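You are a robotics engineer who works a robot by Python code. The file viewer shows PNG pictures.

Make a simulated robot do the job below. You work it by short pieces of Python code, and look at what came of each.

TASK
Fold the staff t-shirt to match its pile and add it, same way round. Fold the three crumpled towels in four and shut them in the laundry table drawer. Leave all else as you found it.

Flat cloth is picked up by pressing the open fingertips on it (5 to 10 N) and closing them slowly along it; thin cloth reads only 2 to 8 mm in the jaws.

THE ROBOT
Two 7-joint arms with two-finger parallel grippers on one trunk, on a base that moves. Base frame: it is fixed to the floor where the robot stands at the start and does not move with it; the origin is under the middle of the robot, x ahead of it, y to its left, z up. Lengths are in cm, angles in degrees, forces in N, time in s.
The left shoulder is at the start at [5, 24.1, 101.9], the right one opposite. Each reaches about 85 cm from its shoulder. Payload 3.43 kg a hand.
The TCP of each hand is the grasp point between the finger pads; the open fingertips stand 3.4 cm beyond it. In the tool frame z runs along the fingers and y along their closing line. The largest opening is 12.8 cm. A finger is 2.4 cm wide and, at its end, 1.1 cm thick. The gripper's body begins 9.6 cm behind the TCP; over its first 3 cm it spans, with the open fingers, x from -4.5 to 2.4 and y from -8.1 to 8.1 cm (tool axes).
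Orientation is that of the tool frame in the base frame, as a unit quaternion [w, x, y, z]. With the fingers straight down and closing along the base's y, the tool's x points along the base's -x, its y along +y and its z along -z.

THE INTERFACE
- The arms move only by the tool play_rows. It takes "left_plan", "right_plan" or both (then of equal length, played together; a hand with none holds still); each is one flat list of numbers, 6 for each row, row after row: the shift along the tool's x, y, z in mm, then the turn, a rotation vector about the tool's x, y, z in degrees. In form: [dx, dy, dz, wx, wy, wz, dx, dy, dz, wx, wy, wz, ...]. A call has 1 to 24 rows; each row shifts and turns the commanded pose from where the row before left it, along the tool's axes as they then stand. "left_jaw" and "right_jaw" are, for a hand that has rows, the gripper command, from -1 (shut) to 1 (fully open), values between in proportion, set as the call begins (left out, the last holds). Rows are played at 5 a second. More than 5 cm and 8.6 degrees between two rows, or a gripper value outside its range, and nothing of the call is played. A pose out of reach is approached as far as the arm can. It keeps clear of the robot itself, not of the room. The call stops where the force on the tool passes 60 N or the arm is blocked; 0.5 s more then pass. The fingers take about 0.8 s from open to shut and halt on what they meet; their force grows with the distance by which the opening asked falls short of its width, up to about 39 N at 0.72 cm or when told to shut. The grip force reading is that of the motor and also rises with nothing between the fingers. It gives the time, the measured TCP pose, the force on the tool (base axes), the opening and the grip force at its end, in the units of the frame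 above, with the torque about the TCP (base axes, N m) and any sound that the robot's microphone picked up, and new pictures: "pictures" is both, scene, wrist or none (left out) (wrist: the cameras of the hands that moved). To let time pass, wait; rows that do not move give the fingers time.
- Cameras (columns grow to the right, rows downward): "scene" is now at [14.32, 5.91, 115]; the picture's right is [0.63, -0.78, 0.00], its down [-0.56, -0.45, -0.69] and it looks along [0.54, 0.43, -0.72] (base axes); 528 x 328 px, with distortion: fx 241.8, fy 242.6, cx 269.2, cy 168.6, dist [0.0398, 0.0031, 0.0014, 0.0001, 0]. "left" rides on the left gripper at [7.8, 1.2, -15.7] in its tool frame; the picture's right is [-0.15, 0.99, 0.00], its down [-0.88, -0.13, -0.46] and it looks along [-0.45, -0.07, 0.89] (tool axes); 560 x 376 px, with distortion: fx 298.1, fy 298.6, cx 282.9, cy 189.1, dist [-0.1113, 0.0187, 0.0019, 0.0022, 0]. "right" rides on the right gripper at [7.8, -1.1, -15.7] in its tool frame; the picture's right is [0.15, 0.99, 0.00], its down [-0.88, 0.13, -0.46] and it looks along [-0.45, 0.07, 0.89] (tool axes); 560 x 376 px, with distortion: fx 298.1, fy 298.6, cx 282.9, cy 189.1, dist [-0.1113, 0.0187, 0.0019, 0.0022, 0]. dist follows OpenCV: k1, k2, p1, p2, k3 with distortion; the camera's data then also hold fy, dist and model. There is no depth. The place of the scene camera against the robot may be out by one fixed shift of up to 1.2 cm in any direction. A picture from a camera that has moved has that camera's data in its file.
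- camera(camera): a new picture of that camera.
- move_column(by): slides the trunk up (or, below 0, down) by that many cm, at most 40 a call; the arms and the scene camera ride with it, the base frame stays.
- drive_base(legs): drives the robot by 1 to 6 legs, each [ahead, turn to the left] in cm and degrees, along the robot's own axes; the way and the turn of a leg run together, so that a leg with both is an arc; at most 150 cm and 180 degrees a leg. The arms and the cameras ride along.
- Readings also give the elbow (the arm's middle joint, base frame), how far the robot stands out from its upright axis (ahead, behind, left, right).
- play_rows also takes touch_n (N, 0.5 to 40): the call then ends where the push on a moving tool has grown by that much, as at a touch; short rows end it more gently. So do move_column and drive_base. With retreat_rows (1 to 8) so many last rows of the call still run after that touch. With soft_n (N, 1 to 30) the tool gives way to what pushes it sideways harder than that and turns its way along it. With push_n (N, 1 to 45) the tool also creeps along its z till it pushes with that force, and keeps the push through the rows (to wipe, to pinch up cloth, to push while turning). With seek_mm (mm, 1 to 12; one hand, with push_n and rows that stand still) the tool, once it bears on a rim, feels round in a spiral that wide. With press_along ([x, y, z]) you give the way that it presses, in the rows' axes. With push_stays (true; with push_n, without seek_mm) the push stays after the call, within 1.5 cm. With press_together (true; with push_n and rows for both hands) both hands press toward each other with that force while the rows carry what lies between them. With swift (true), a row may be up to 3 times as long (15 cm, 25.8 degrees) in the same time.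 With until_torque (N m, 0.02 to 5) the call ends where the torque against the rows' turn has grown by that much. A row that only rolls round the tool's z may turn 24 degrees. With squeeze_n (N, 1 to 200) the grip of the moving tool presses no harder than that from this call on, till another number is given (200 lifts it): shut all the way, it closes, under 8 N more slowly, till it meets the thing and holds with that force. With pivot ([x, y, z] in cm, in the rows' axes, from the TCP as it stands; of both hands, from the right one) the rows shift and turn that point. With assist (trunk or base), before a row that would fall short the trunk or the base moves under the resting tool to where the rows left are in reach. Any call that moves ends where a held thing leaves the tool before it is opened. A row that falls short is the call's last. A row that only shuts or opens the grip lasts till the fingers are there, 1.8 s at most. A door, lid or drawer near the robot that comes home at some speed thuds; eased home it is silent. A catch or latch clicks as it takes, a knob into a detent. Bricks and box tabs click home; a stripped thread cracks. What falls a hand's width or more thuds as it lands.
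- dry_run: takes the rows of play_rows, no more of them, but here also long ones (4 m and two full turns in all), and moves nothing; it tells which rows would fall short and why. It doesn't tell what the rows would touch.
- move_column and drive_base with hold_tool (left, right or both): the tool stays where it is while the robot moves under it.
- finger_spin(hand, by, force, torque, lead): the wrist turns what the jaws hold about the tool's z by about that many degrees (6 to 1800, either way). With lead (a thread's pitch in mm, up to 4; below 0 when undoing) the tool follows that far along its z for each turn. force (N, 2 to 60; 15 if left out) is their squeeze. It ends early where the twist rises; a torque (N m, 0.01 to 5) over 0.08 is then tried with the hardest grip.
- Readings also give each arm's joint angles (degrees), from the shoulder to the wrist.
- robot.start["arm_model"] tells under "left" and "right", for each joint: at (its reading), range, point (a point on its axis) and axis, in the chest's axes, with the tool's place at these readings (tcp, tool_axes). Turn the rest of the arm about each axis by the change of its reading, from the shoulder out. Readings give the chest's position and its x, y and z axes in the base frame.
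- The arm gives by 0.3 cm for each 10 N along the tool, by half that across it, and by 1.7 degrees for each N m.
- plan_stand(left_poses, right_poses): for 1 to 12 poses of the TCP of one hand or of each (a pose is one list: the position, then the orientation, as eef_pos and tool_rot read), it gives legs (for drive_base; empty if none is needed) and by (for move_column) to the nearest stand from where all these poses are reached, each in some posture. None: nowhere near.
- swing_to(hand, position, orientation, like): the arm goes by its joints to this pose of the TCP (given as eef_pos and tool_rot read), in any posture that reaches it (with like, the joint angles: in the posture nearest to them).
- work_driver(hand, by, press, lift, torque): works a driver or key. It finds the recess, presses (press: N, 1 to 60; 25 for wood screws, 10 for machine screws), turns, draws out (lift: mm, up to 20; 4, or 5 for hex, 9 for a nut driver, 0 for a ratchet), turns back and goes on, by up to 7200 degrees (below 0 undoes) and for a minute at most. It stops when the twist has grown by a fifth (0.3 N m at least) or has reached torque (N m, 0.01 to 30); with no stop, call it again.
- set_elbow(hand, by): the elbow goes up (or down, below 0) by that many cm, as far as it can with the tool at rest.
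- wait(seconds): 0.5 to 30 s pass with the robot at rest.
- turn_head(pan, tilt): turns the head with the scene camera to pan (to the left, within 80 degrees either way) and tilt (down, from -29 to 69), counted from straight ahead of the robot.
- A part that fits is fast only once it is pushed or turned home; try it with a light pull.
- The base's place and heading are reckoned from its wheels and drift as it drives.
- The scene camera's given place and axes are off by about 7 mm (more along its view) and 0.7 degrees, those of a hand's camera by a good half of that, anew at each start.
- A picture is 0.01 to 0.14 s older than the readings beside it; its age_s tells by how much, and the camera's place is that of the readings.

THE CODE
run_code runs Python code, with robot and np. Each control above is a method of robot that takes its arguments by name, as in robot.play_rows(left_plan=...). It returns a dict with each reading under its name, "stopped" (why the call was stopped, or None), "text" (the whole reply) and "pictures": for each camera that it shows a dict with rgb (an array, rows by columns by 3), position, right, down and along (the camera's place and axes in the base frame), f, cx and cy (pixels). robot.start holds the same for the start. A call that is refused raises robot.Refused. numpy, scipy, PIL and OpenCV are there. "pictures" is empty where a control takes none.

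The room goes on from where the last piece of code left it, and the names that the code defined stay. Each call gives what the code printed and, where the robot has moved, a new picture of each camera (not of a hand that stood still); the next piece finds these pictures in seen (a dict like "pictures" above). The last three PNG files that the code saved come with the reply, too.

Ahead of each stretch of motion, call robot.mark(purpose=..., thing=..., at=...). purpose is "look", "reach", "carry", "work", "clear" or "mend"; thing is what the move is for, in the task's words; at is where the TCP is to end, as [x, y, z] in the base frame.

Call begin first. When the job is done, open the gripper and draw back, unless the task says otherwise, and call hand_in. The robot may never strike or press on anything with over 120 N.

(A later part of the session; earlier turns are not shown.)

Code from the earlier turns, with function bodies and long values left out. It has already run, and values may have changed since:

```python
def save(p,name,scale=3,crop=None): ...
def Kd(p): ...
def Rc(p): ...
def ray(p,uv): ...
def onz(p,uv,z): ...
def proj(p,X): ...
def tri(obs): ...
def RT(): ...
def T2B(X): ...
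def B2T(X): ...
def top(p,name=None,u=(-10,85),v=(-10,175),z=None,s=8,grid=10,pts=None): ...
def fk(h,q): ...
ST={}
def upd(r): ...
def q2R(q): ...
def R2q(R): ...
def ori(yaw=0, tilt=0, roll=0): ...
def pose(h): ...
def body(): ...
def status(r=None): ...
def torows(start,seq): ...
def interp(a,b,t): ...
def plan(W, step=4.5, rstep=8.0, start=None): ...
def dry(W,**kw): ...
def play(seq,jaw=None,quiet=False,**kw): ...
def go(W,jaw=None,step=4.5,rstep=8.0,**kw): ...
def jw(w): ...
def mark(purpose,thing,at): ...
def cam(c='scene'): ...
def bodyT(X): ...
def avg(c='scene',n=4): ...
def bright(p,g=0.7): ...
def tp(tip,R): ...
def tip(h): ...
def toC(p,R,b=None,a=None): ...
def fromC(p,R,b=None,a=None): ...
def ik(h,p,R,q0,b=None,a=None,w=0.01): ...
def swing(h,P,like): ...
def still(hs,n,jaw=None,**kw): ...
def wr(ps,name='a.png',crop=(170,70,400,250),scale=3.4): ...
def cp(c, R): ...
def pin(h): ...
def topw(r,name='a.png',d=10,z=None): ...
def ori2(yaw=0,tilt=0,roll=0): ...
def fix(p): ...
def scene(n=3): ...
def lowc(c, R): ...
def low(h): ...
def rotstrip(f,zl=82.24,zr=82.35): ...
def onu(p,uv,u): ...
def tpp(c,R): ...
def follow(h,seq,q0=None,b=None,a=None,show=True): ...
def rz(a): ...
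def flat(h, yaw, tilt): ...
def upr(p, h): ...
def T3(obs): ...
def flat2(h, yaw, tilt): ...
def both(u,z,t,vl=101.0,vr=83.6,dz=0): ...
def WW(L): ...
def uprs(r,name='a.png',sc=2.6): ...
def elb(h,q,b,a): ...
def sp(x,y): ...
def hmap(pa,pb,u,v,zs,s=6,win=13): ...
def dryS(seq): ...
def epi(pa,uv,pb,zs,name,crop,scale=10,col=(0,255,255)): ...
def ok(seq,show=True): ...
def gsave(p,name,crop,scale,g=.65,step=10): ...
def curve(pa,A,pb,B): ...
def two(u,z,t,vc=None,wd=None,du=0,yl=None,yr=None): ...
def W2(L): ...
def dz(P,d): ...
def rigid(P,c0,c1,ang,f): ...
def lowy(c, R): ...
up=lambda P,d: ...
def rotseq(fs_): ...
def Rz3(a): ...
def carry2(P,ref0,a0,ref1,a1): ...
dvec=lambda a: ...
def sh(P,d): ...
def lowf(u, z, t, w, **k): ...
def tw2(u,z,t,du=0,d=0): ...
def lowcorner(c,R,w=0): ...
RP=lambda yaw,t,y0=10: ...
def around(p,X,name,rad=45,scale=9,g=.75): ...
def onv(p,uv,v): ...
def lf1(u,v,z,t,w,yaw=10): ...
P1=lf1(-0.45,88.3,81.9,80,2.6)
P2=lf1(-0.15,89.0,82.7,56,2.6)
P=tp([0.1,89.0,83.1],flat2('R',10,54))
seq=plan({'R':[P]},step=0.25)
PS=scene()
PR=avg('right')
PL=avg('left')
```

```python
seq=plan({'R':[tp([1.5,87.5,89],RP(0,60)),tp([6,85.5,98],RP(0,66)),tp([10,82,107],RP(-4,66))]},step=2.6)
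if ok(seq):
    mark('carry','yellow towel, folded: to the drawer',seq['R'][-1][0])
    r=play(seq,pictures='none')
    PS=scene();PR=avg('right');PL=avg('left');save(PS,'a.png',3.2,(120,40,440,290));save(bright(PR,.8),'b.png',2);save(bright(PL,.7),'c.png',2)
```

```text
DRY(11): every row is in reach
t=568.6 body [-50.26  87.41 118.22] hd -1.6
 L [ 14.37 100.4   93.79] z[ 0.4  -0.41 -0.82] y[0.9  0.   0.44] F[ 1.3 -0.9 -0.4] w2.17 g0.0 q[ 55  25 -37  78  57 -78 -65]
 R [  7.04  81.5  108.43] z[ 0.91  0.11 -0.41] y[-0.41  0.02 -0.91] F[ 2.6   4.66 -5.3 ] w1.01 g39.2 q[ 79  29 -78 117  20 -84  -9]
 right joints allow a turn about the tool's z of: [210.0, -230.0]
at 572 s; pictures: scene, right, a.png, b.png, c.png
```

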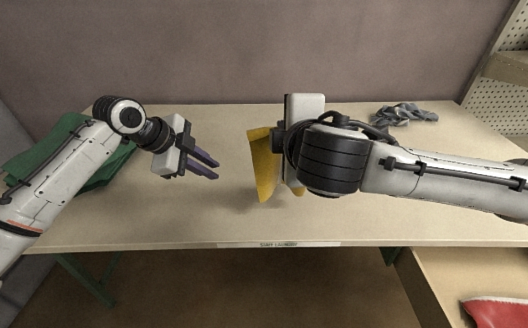

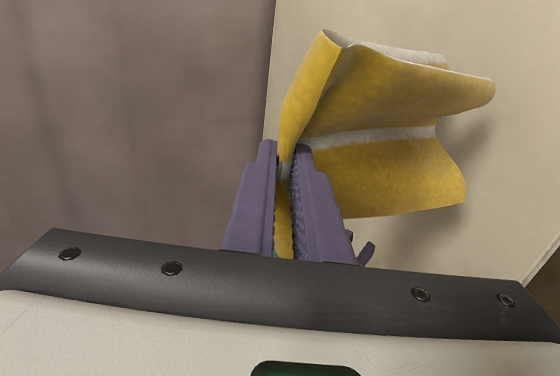

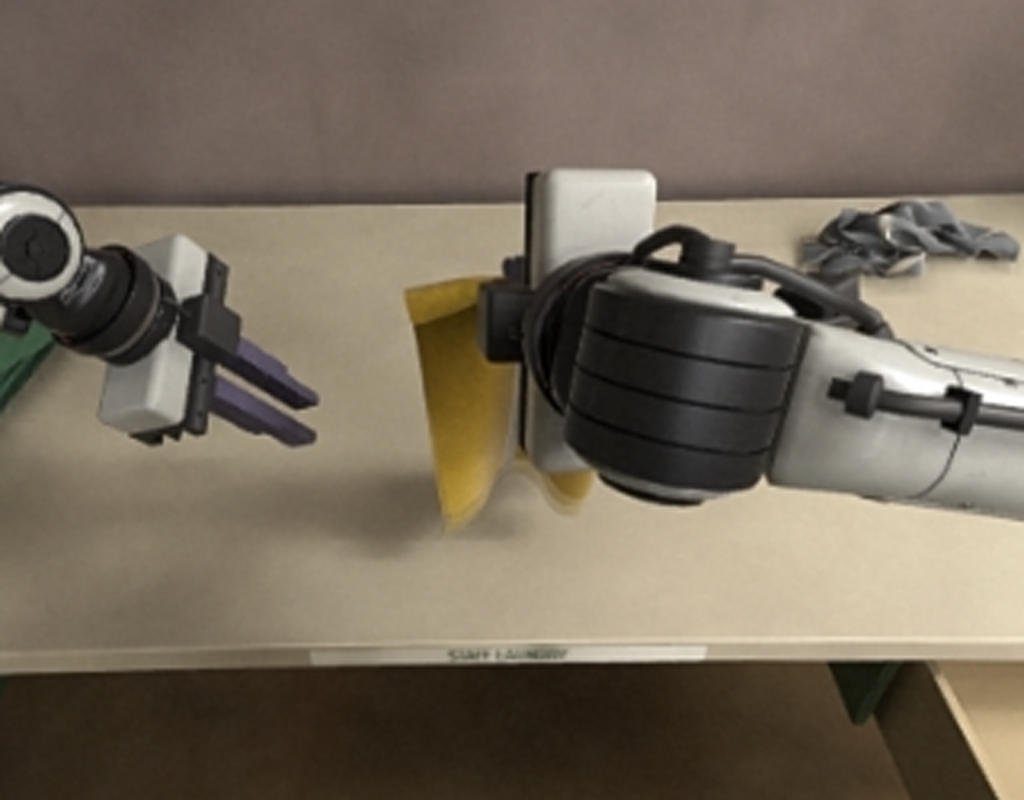

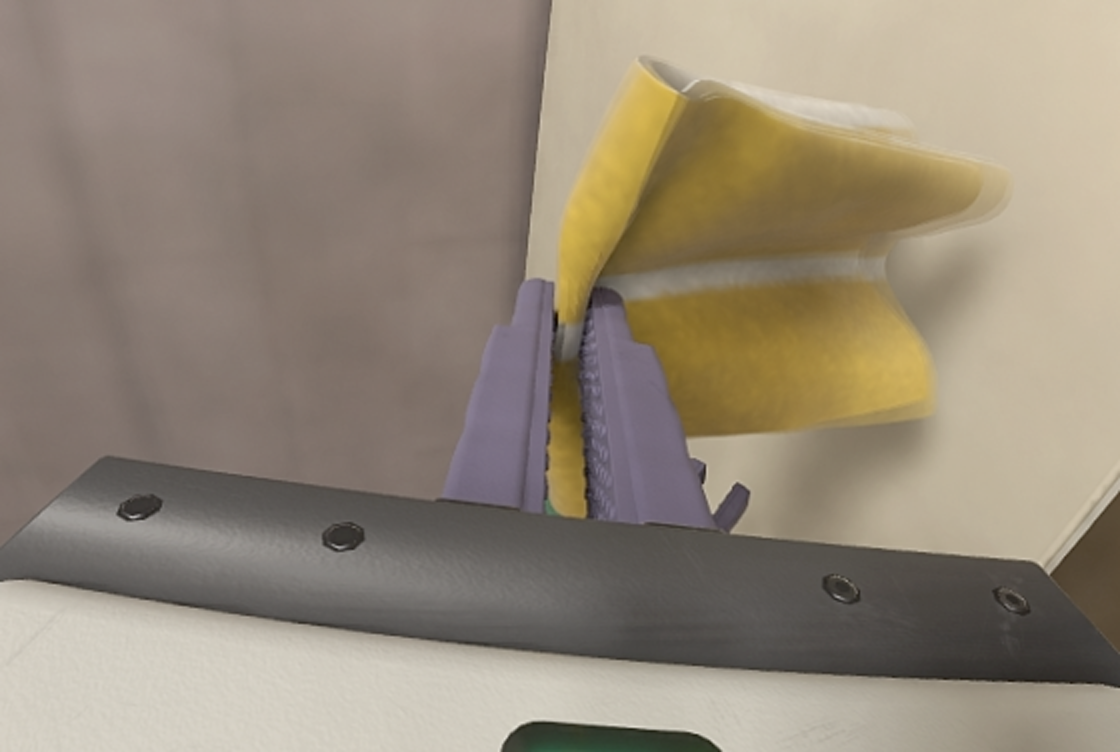

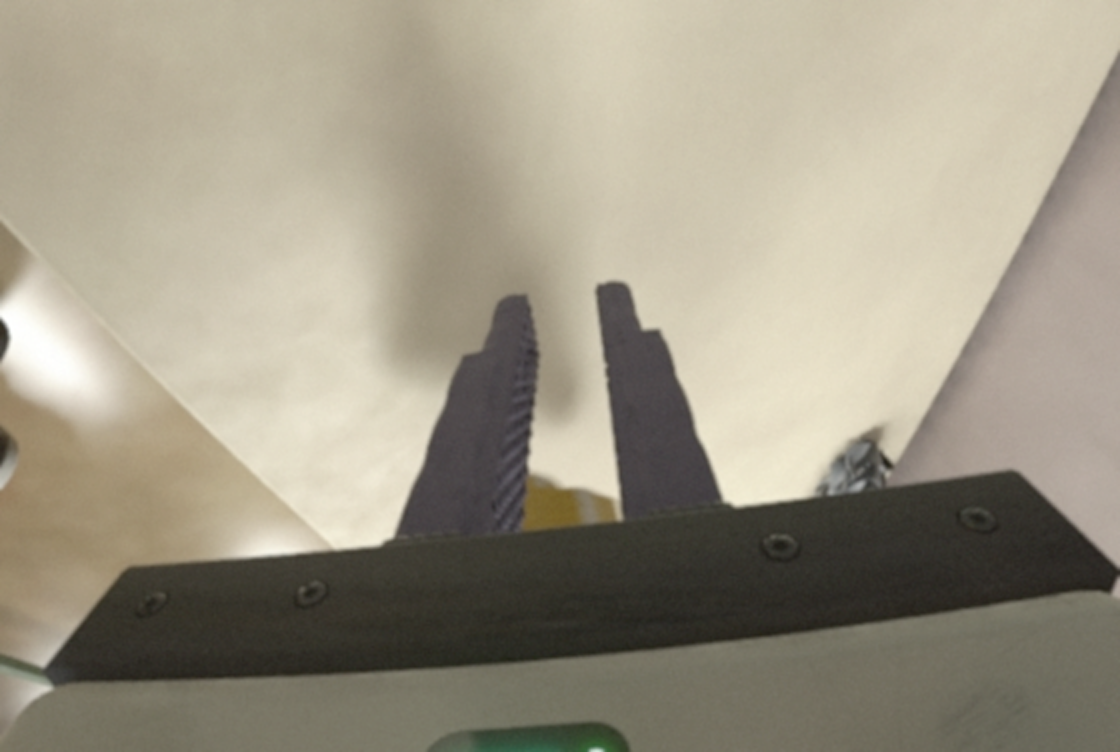

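```python
PS=scene();PR=avg('right');PL=avg('left');gsave(PS,'a.png',(235,115,325,215),9,g=.7);gsave(PR,'b.png',(270,10,530,240),4,g=.8);gsave(PL,'c.png',(240,215,330,280),10,g=.6)
```

```text
at 574 s; pictures: a.png, b.png, c.png
```

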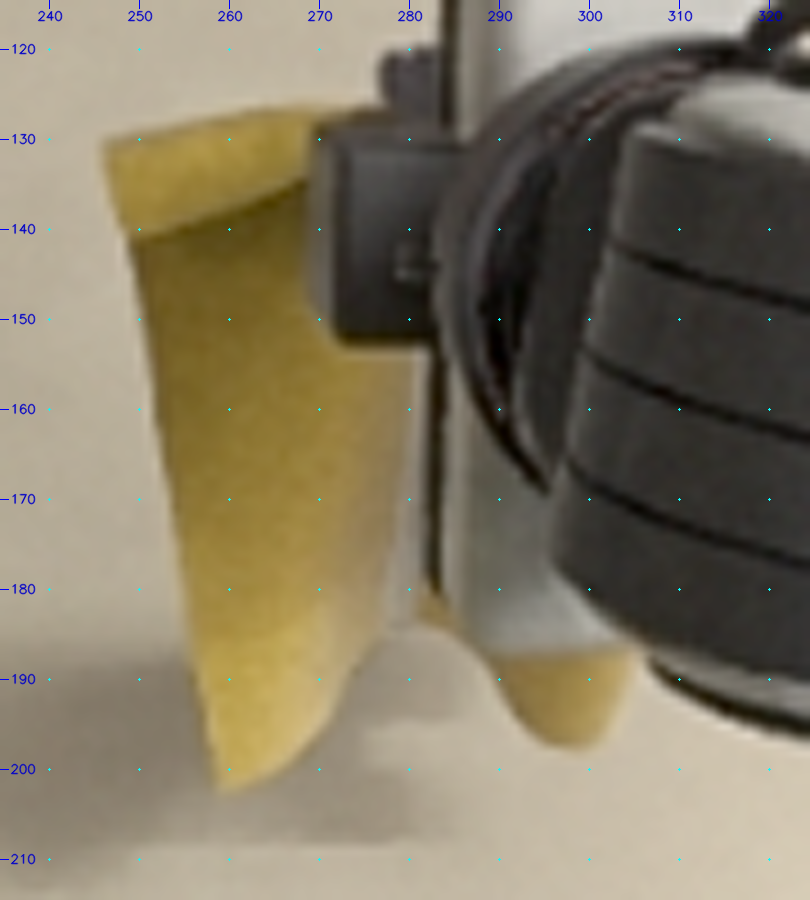

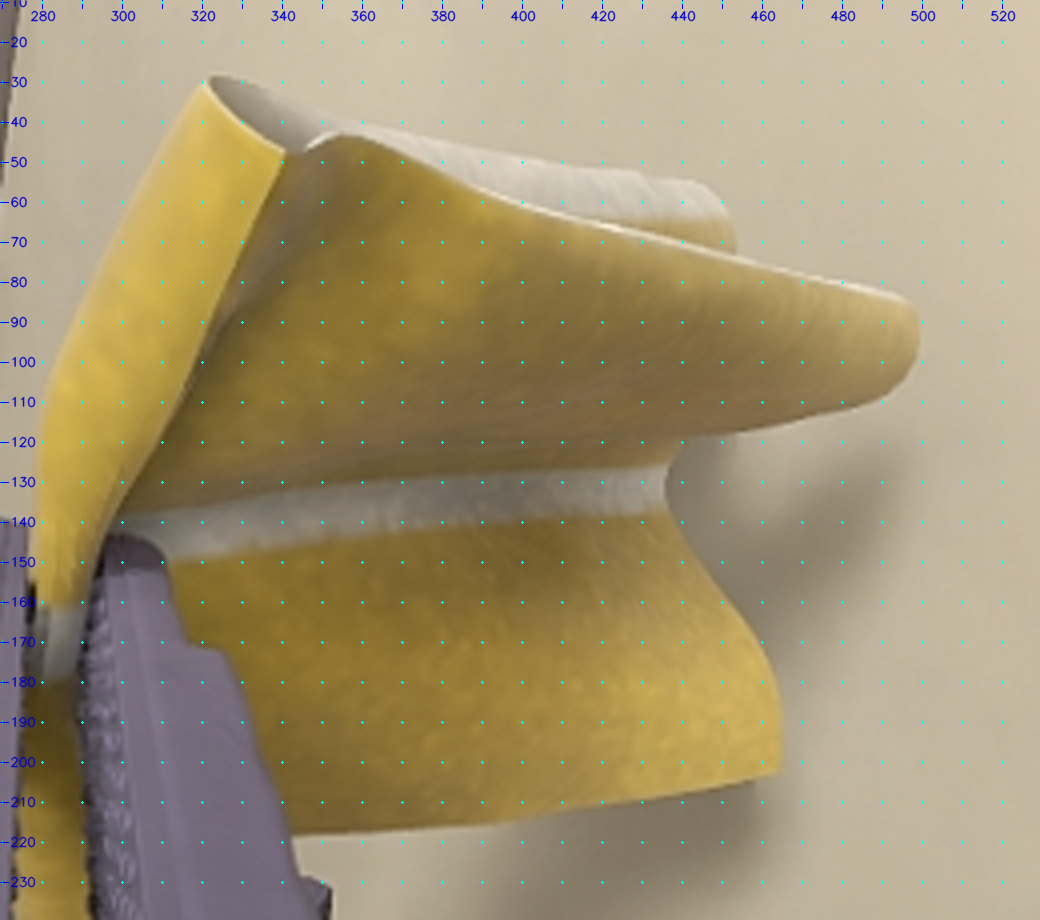

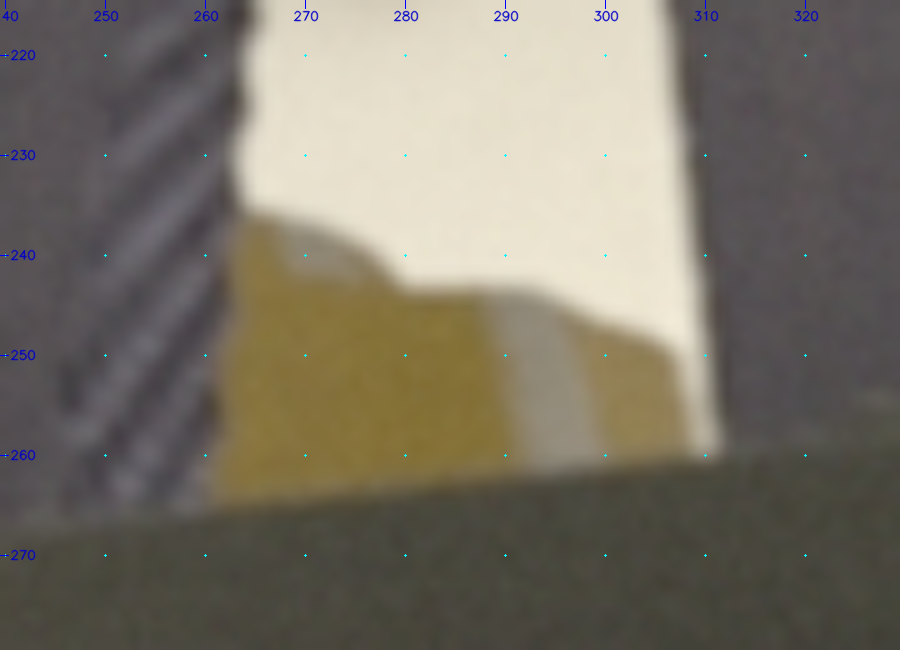

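```python
seq=plan({'R':[tp([9,71,107.5],RP(-20,54)),tp([4,48,107.5],RP(-52,44)),tp([-9,25,104],RP(-82,36)),tp([-14.3,14,96],RP(-90,28))]},step=3.6,rstep=6)
if ok(seq):
    mark('carry','yellow towel, folded: onto the red one in the drawer',seq['R'][-1][0])
    r=play(seq,pictures='none')
    r=upd(robot.turn_head(pan=-52,tilt=42))
    PS=scene();PR=avg('right');save(bright(PS,.8),'a.png',2.2);save(bright(PR,.8),'b.png',2)
```

```text
DRY(24): every row is in reach
t=578.8 body [-50.25  87.41 118.06] hd -1.6
 L [ 14.38 100.4   93.8 ] z[ 0.4  -0.41 -0.82] y[0.9  0.   0.44] F[ 2.5  -0.73  0.6 ] w2.17 g0.0 q[ 55  25 -37  78  57 -79 -65]
 R [-15.1   15.7   98.63] z[ 0.17 -0.46 -0.87] y[ 0.    0.88 -0.47] F[-0.54  2.45 -0.7 ] w1.00 g38.8 q[ 63  99 -65  92  67 -75  -5]
 right joints allow a turn about the tool's z of: [170.0, -160.0]
at 582 s; pictures: scene, right, a.png, b.png
```

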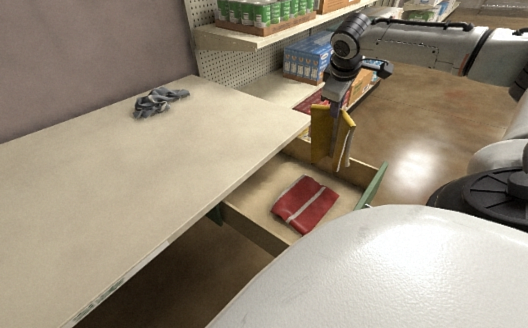

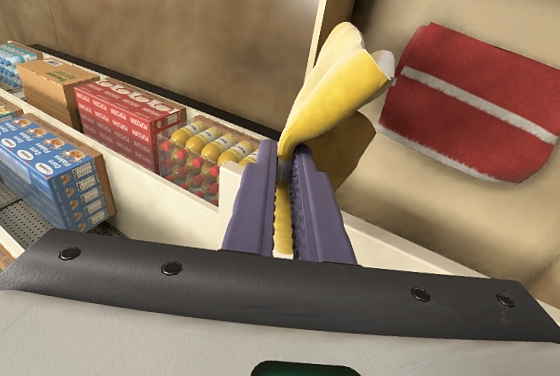

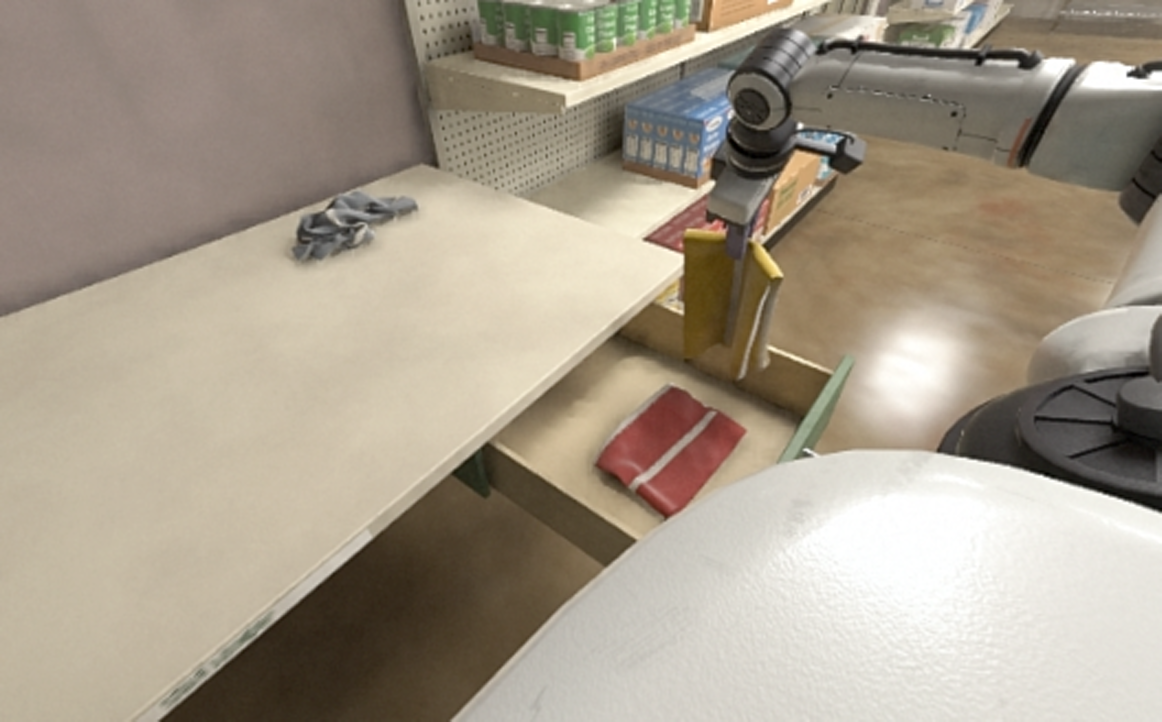

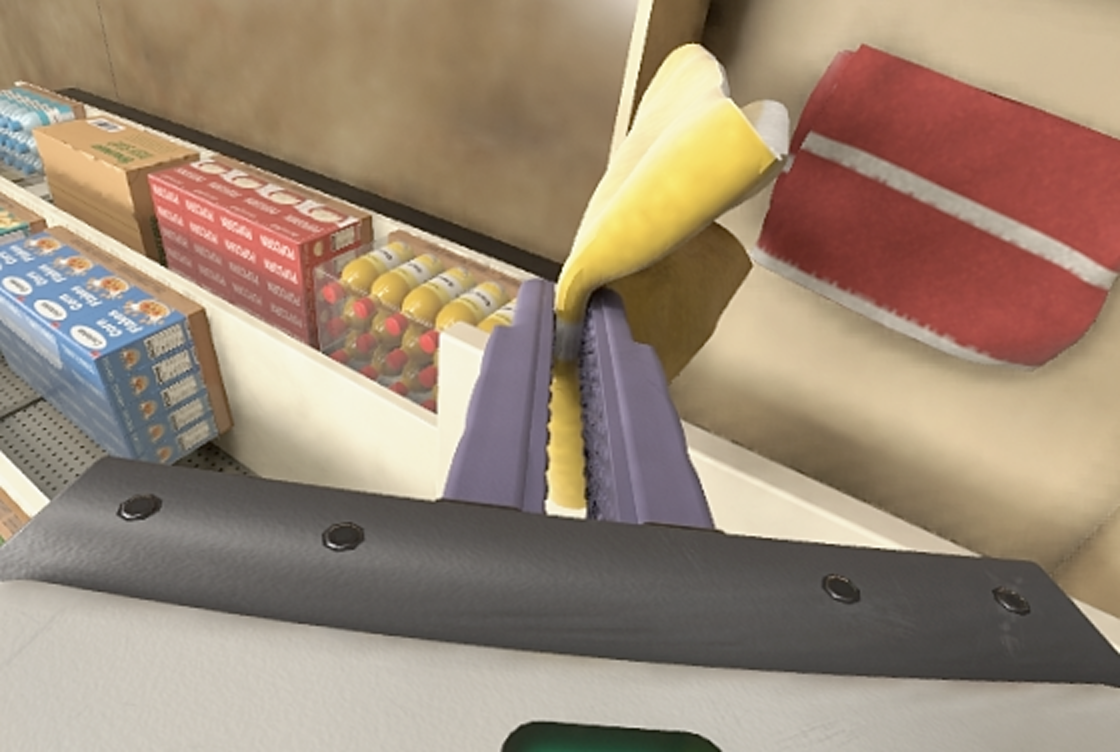

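```python
PS=scene();PR=avg('right');gsave(PS,'a.png',(260,90,390,240),6,g=.7);gsave(PR,'b.png',(260,0,460,220),4.4,g=1.1)
print(B2T(onz(PR,[(432,22),(376,131),(530,182)],66.6)))
print(B2T(onz(PS,[(305,174),(339,196),(271,211),(303,234)],66.6)))
```

```text
[[-23.78  18.04  66.6 ]
 [ -7.36  15.8   66.6 ]
 [ -8.43  38.21  66.6 ]]
[[ -7.25  13.92  66.6 ]
 [-22.79  16.56  66.6 ]
 [ -7.33  36.54  66.6 ]
 [-20.52  37.72  66.6 ]]
at 582 s; pictures: a.png, b.png
```

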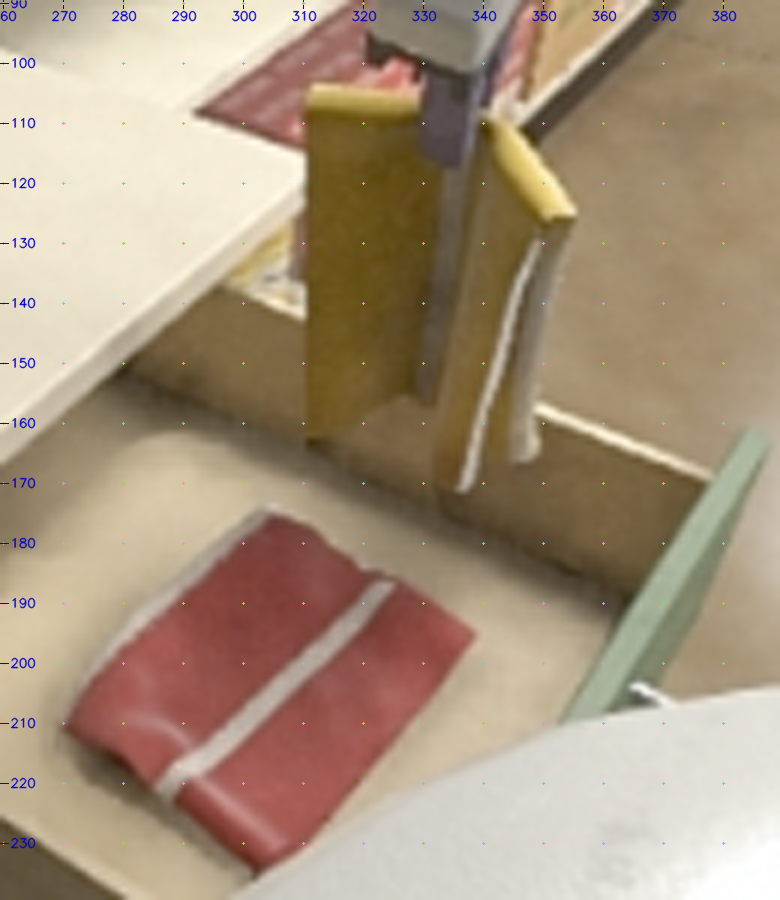

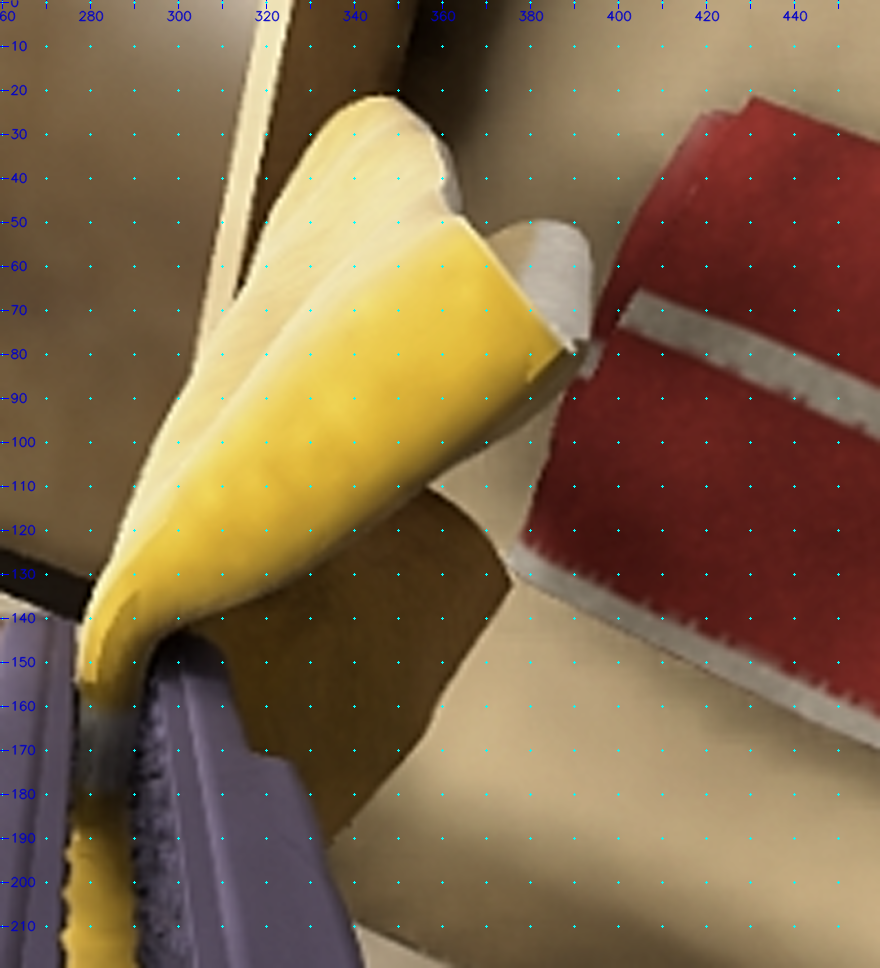

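```python
print('left bottom',T3([(PS,(311,163)),(PR,(376,132))]))
print('bottom pair crease end',T3([(PS,(337,171)),(PR,(388,52))]))
print('top pair crease end',T3([(PS,(348,166)),(PR,(352,24))]))
print('crease right top',T3([(PS,(355,125)),(PR,(364,49))]),T3([(PS,(351,127)),(PR,(389,79))]))
print(tip('R'))
def onv(p,uv,v):
    r=ray(p,uv)@RT();o=B2T(p['position']);return o+r*((v-o[1])/r[:,1])[:,None]
print(onv(PS,[(330,156),(311,105)],12), onv(PS,[(311,105)],15))
```

```text
left bottom (array([-10.71,  16.99,  75.95]), [0.28, 0.28])
bottom pair crease end (array([-19.94,  15.47,  76.16]), [0.33, 0.33])
top pair crease end (array([-21.83,  10.77,  76.14]), [0.3, 0.3])
crease right top (array([-22.48,  17.63,  96.09]), [0.59, 0.59]) (array([-21.7 ,  19.17,  96.02]), [0.31, 0.31])
[-14.51  14.17  95.69]
[[-14.93  12.    78.16]
 [ -5.14  12.    94.59]] [[-6.62 15.   96.29]]
at 582 s; pictures: none, as the robot has not moved
```

```python
for t in (8,2,-4):
    seq=plan({'R':[tp([-14.6,14.5,90.5],RP(-90,t))]},step=1.5,rstep=4)
    print(t,ok(seq,show=False),follow('R',seq['R'],show=False))
print(robot.start['arm_model']['right'].keys() if isinstance(robot.start['arm_model']['right'],dict) else '')
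print(str(robot.start['arm_model']['right'])[:1500])
```

```text
8 True (array([ 62.91,  92.27, -66.82,  69.92,  89.01, -74.33, -23.95]), 0.004404474275585816)
2 True (array([ 63.99,  88.91, -65.23,  60.62,  93.52, -79.04, -30.53]), 0.005188107458266455)
-4 True (array([ 65.81,  84.28, -63.23,  49.23,  95.7 , -84.94, -37.23]), 0.008611733344518398)
dict_keys(['at', 'range', 'point', 'axis', 'slides', 'tcp', 'tool_axes'])
{'at': [106.6, 2.03, -89.41, 67.05, -75.07, 97.47, -113.78], 'range': [[-66.0, 170.0], [-23.0, 147.0], [-147.0, 147.0], [2.0, 144.0], [-164.0, 164.0], [-115.0, 115.0], [-172.0, 172.0]], 'point': [[5.0, -17.67, 0.0], [5.0, -24.11, 0.0], [13.91, -24.44, 2.65], [34.75, -23.21, 8.89], [40.35, -15.36, 10.64], [48.55, 3.14, 13.29], [48.55, 3.13, 7.79]], 'axis': [[0.0, -1.0, 0.0], [0.2856, 0.0, -0.9583], [0.9577, -0.0354, 0.2854], [-0.286, -0.0103, 0.9582], [0.4019, 0.9064, 0.1297], [-0.9142, 0.4053, 0.0004], [-0.0005, -0.0001, -1.0]], 'slides': [False, False, False, False, False, False, False], 'tcp': [48.54, 3.13, -10.31], 'tool_axes': [[-1.0, 0.0023, 0.0005], [0.0023, 1.0, -0.0001], [-0.0005, -0.0001, -1.0]]}
at 582 s; pictures: scene
```

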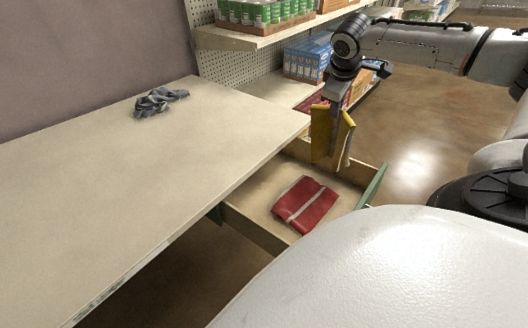

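```python
seq=plan({'R':[tp([-14.8,14.5,91],RP(-90,2))]},step=1.5,rstep=4)
if ok(seq):
    mark('carry','yellow towel, folded: onto the red one in the drawer',seq['R'][-1][0])
    r=play(seq,pictures='none')
    import time;time.sleep(1)
    PS=scene();PR=avg('right');gsave(PS,'a.png',(260,90,390,240),6,g=.7);gsave(PR,'b.png',(200,0,460,260),3.6,g=1.0)
```

```text
DRY(7): every row is in reach
t=583.4 body [-50.26  87.42 118.06] hd -1.6
 L [ 14.36 100.41  93.82] z[ 0.4  -0.41 -0.82] y[ 0.9  -0.    0.44] F[ 2.74 -1.32  0.5 ] w2.17 g0.1 q[ 55  25 -37  78  57 -79 -65]
 R [-15.4   14.61  94.3 ] z[ 0.18 -0.04 -0.98] y[-0.    1.   -0.04] F[ 2.11  2.61 -0.9 ] w0.32 g38.8 q[ 63  90 -65  62  94 -79 -30]
 right joints allow a turn about the tool's z of: [200.0, -140.0]
at 585 s; pictures: scene, right, a.png, b.png
```

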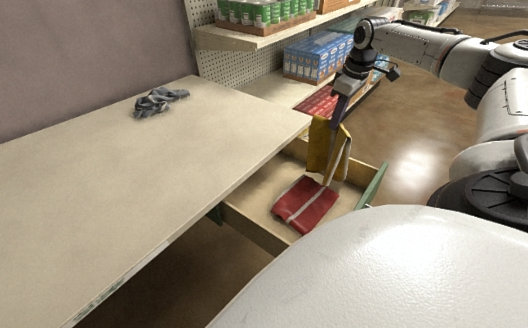

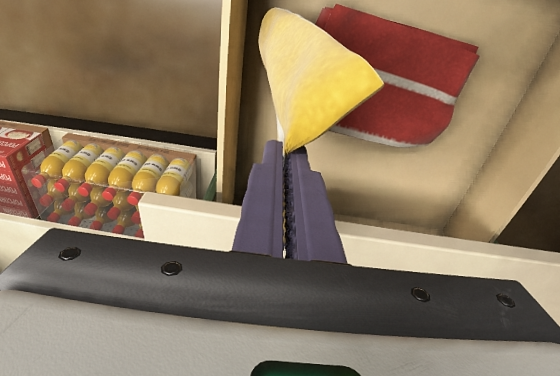

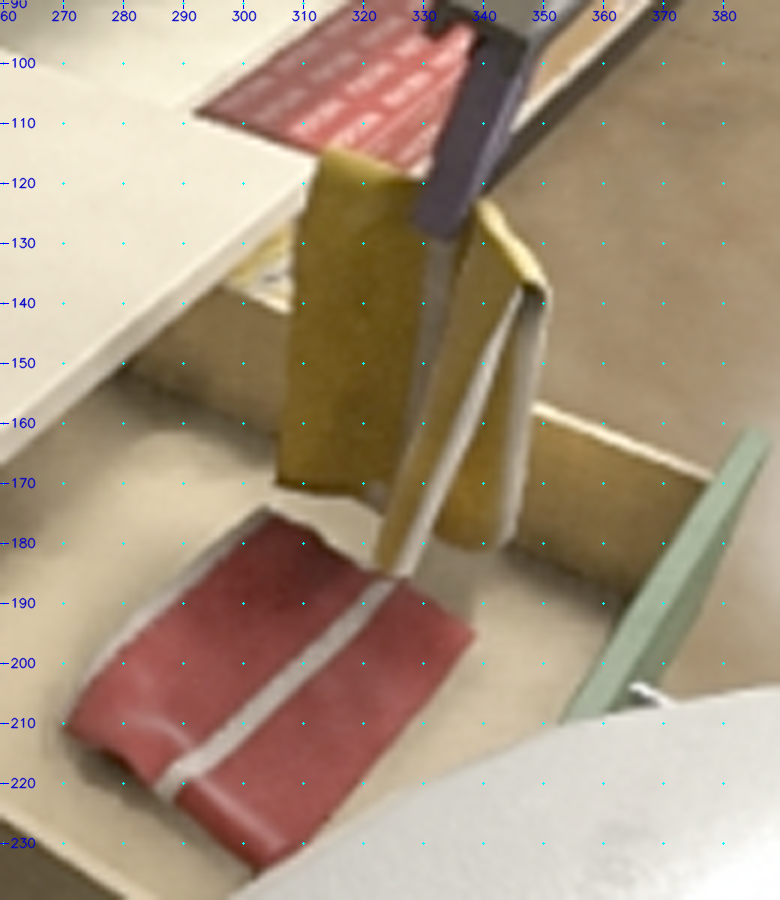

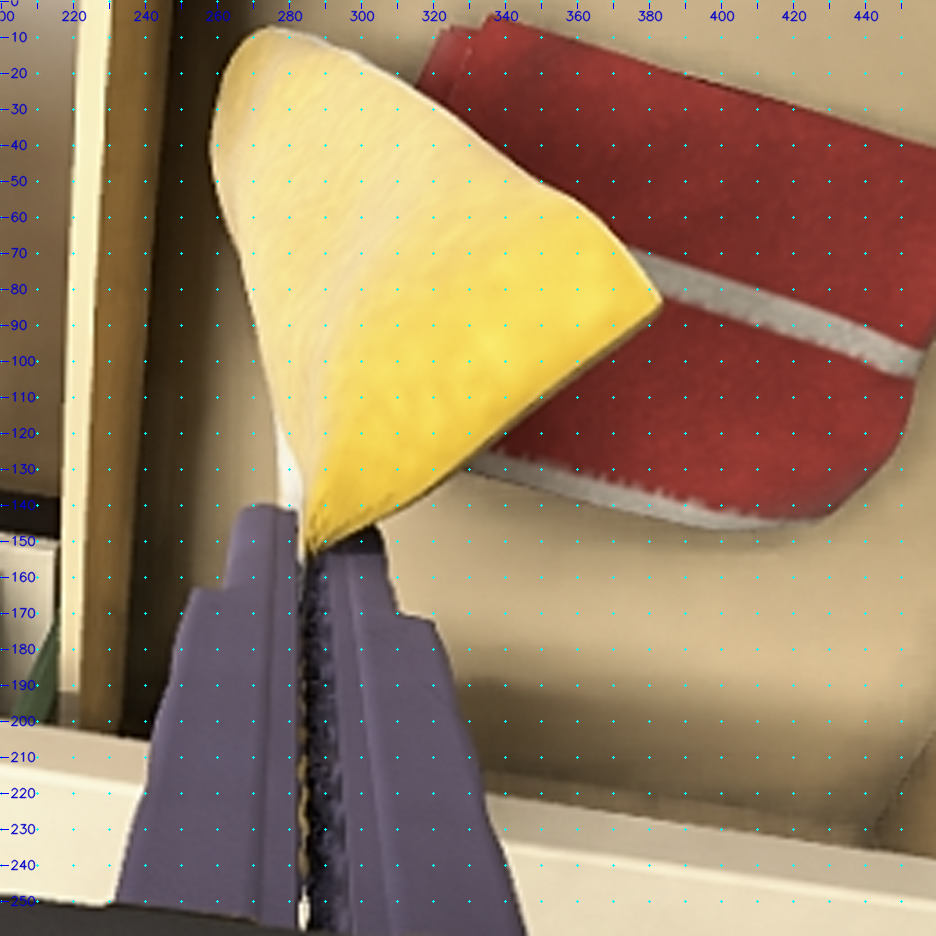

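```python
print('top pair crease end',T3([(PS,(344,180)),(PR,(278,8))]))
print('crease right top',T3([(PS,(349,137)),(PR,(383,83))]))
print(onv(PS,[(305,170),(322,173)],14.5),onv(PS,[(325,186)],18))
Wl=[tp([-14.8,39.5,91.3],RP(-90,4)),tp([-14.8,36,87.3],RP(-90,2)),tp([-14.8,27.2,80],RP(-90,-6)),tp([-14.8,20.2,73],RP(-90,-15)),tp([-14.8,17.8,69.4],RP(-90,-20))]
seq=plan({'R':Wl},step=2.5,rstep=4)
print(ok(seq),follow('R',Wl))
```

```text
top pair crease end (array([-22.09,  11.51,  70.01]), [0.37, 0.37])
crease right top (array([-21.67,  18.88,  92.63]), [0.18, 0.18])
[[ -7.3   14.5   69.18]
 [-14.2   14.5   71.47]] [[-17.5   18.    69.62]]
DRY(26): right hand would fall short: row 23, 24 (row 23: the arm is stretched; short by 0.9 cm and 1.0 degrees; the last pose is in reach with the trunk moved by -15.0 cm; with assist the robot looks for a place from which the rows are in reach)
R [-15.39  39.73  94.64] [ 63  97 -66 119  84 -79  22] 0.03
R [-15.39  36.12  90.65] [ 60  98 -71 112  85 -69  14] 0.01
R [-15.39  26.85  83.33] [ 55  93 -78  83 104 -59 -16] 0.03
R [-15.39  19.33  76.23] [ 46  71 -72  34 122 -70 -50] 0.08
R [-15.39  16.65  72.55] [ 47  59 -70   8 124 -77 -63] 3.01
False (array([ 47.16,  59.18, -69.83,   7.85, 124.06, -76.53, -63.42]), 3.011449463959268)
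at 585 s; pictures: scene
```

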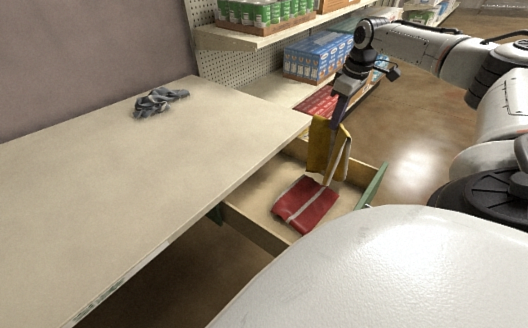

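```python
Wl=[tp([-14.8,25,92.3],RP(-90,3)),tp([-14.8,38.5,92.3],RP(-90,4)),tp([-14.8,39.2,91.0],RP(-90,4)),tp([-14.8,36.2,87.6],RP(-90,2)),tp([-14.8,27.6,80.3],RP(-90,-5)),tp([-14.8,20.8,73.2],RP(-90,-11)),tp([-14.8,18.4,69.6],RP(-90,-14))]
seqA=plan({'R':Wl[:3]},step=[2.5,2.0,0.6],rstep=4)
seqB=plan({'R':Wl[3:]},step=1.6,rstep=4,start={'R':Wl[2]})
print(follow('R',Wl[-2:]))
if ok({'R':seqA['R']+seqB['R']}):
    mark('carry','yellow towel, folded: onto the red one in the drawer',Wl[-1][0])
    r=play(seqA,pictures='none',quiet=True)
    r=play({'R':seqB['R'][:11]},pictures='none')
    PS=scene();PR=avg('right');gsave(PS,'a.png',(240,110,380,260),6,g=.7);save(bright(PR,.9),'b.png',2)
```

```text
R [-15.39  20.16  76.49] [ 41  77 -68  47 117 -64 -42] 0.02
R [-15.39  17.59  72.85] [ 47  59 -67  10 118 -74 -61] 0.63
(array([ 47.45,  59.11, -66.8 ,  10.07, 117.68, -73.6 , -61.49]), 0.6330250148315781)
DRY(36): right hand would fall short: row 24 (row 24: the arm is stretched; short by 0.7 cm and 0.0 degrees; the last pose is in reach with the trunk moved by -5.0 cm; with assist the robot looks for a place from which the rows are in reach)
at 585 s; pictures: scene
```

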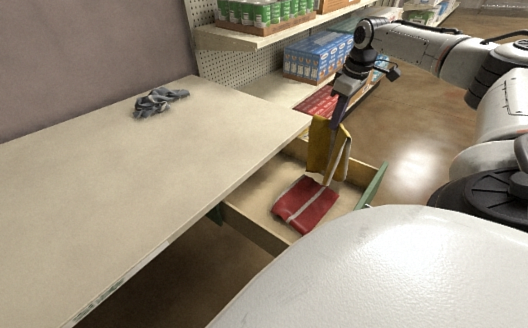

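```python
U_=-15.0;dv=1.3
Wl=[tp([U_,25,92.3],RP(-90,3)),tp([U_,38.5+dv,92.3],RP(-90,4)),tp([U_,39.2+dv,91.0],RP(-90,4)),tp([U_,36.2+dv,87.6],RP(-90,2)),tp([U_,27.6+dv,80.3],RP(-90,-5)),tp([U_,20.8+dv,73.2],RP(-90,-10)),tp([U_,18.4+dv,69.7],RP(-90,-11))]
seqA=plan({'R':Wl[:3]},step=[2.5,2.0,0.6],rstep=4)
seqB=plan({'R':Wl[3:]},step=1.6,rstep=4,start={'R':Wl[2]})
print(follow('R',Wl[-2:]))
if ok({'R':seqA['R']+seqB['R']}):
    mark('carry','yellow towel, folded: onto the red one in the drawer',Wl[-1][0])
    r=play({'R':seqA['R']+seqB['R'][:11]},pictures='none')
    PS=scene();PR=avg('right');gsave(PS,'a.png',(240,110,380,260),6,g=.7);save(bright(PR,.9),'b.png',2)
```

```text
R [-15.59  21.52  76.5 ] [ 42  80 -72  55 117 -59 -38] 0.02
R [-15.59  19.06  72.99] [ 42  70 -70  34 120 -64 -50] 0.03
(array([ 41.5 ,  69.74, -69.99,  34.33, 120.33, -63.78, -49.82]), 0.03457425550459617)
DRY(37): every row is in reach
t=591.5 body [-50.26  87.42 118.09] hd -1.6
 L [ 14.37 100.41  93.81] z[ 0.4  -0.41 -0.82] y[0.9  0.   0.44] F[ 1.88 -0.34 -0.3 ] w2.17 g0.0 q[ 55  25 -37  78  57 -79 -65]
 R [-15.54  28.62  83.64] z[ 0.18  0.08 -0.98] y[0.   1.   0.08] F[ 0.03  4.05 -0.9 ] w0.32 g39.0 q[ 55  95 -79  89 100 -57 -10]
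 right joints allow a turn about the tool's z of: [180.0, -160.0]
at 592 s; pictures: scene, right, a.png, b.png
```

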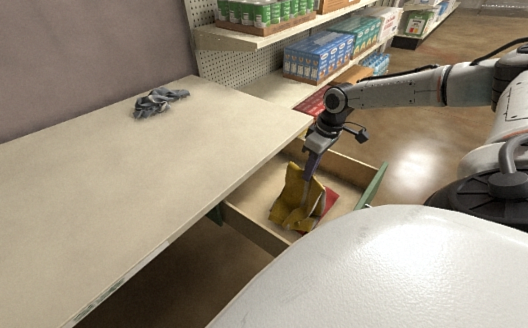

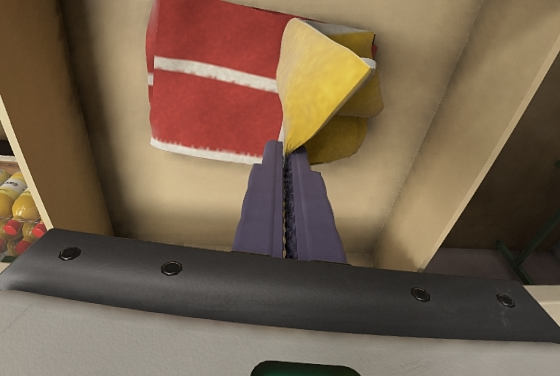

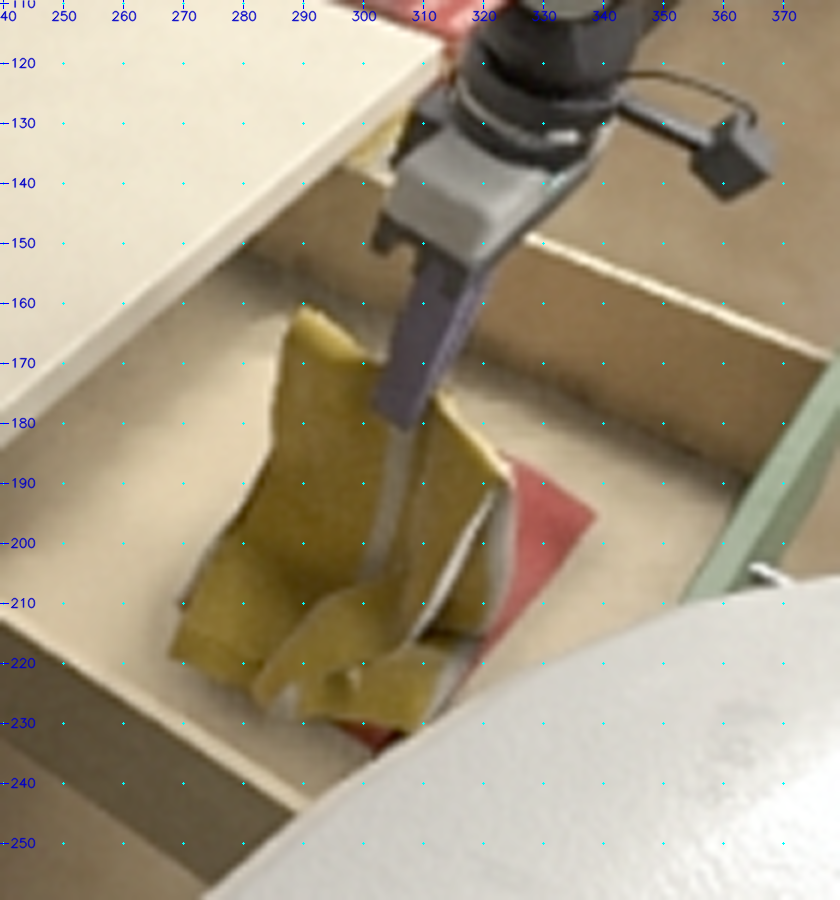

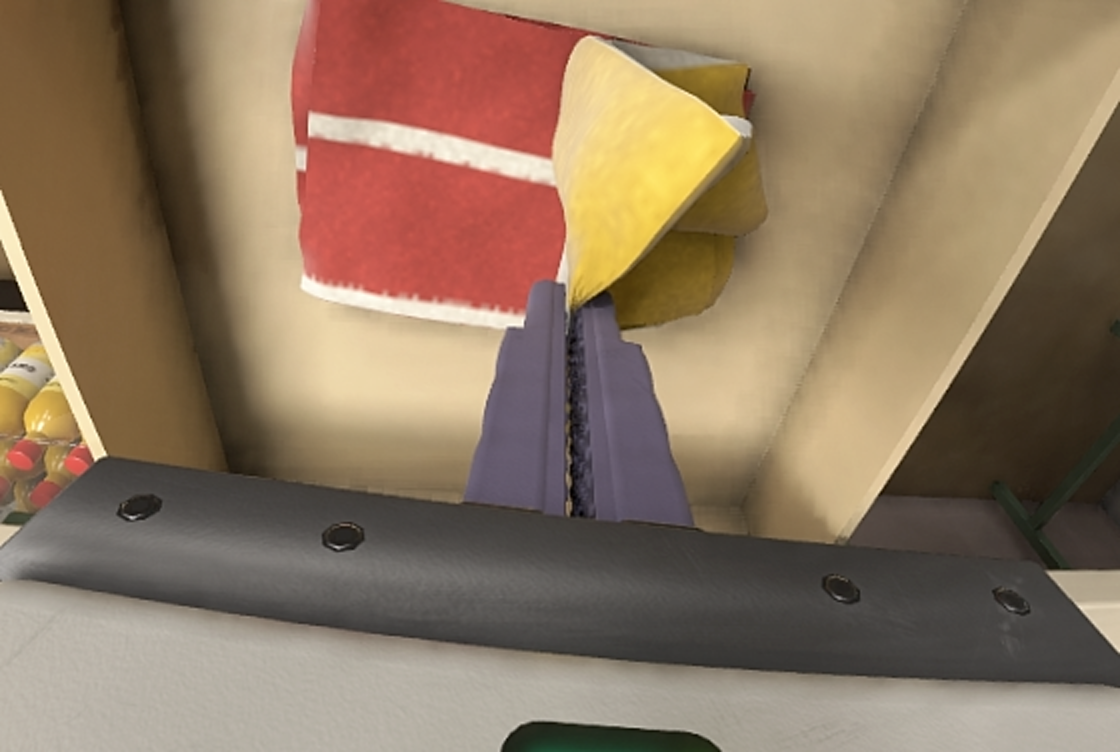

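```python
r=play({'R':seqB['R'][11:]},pictures='none')
PS=scene();PR=avg('right');gsave(PS,'a.png',(240,130,380,260),6.5,g=.7);save(bright(PR,.9),'b.png',2)
```

```text
t=594.2 body [-50.26  87.42 118.11] hd -1.6
 L [ 14.36 100.42  93.82] z[ 0.4  -0.41 -0.82] y[ 0.9  -0.    0.44] F[ 1.63 -0.47 -0.6 ] w2.17 g0.0 q[ 55  25 -37  78  57 -78 -65]
 R [-15.67  19.16  72.98] z[ 0.17  0.19 -0.97] y[-0.    0.98  0.2 ] F[0.91 1.71 0.9 ] w0.32 g39.0 q[ 48  71 -86  34 130 -62 -52]
 right joints allow a turn about the tool's z of: [230.0, -120.0]
at 594 s; pictures: scene, right, a.png, b.png
```

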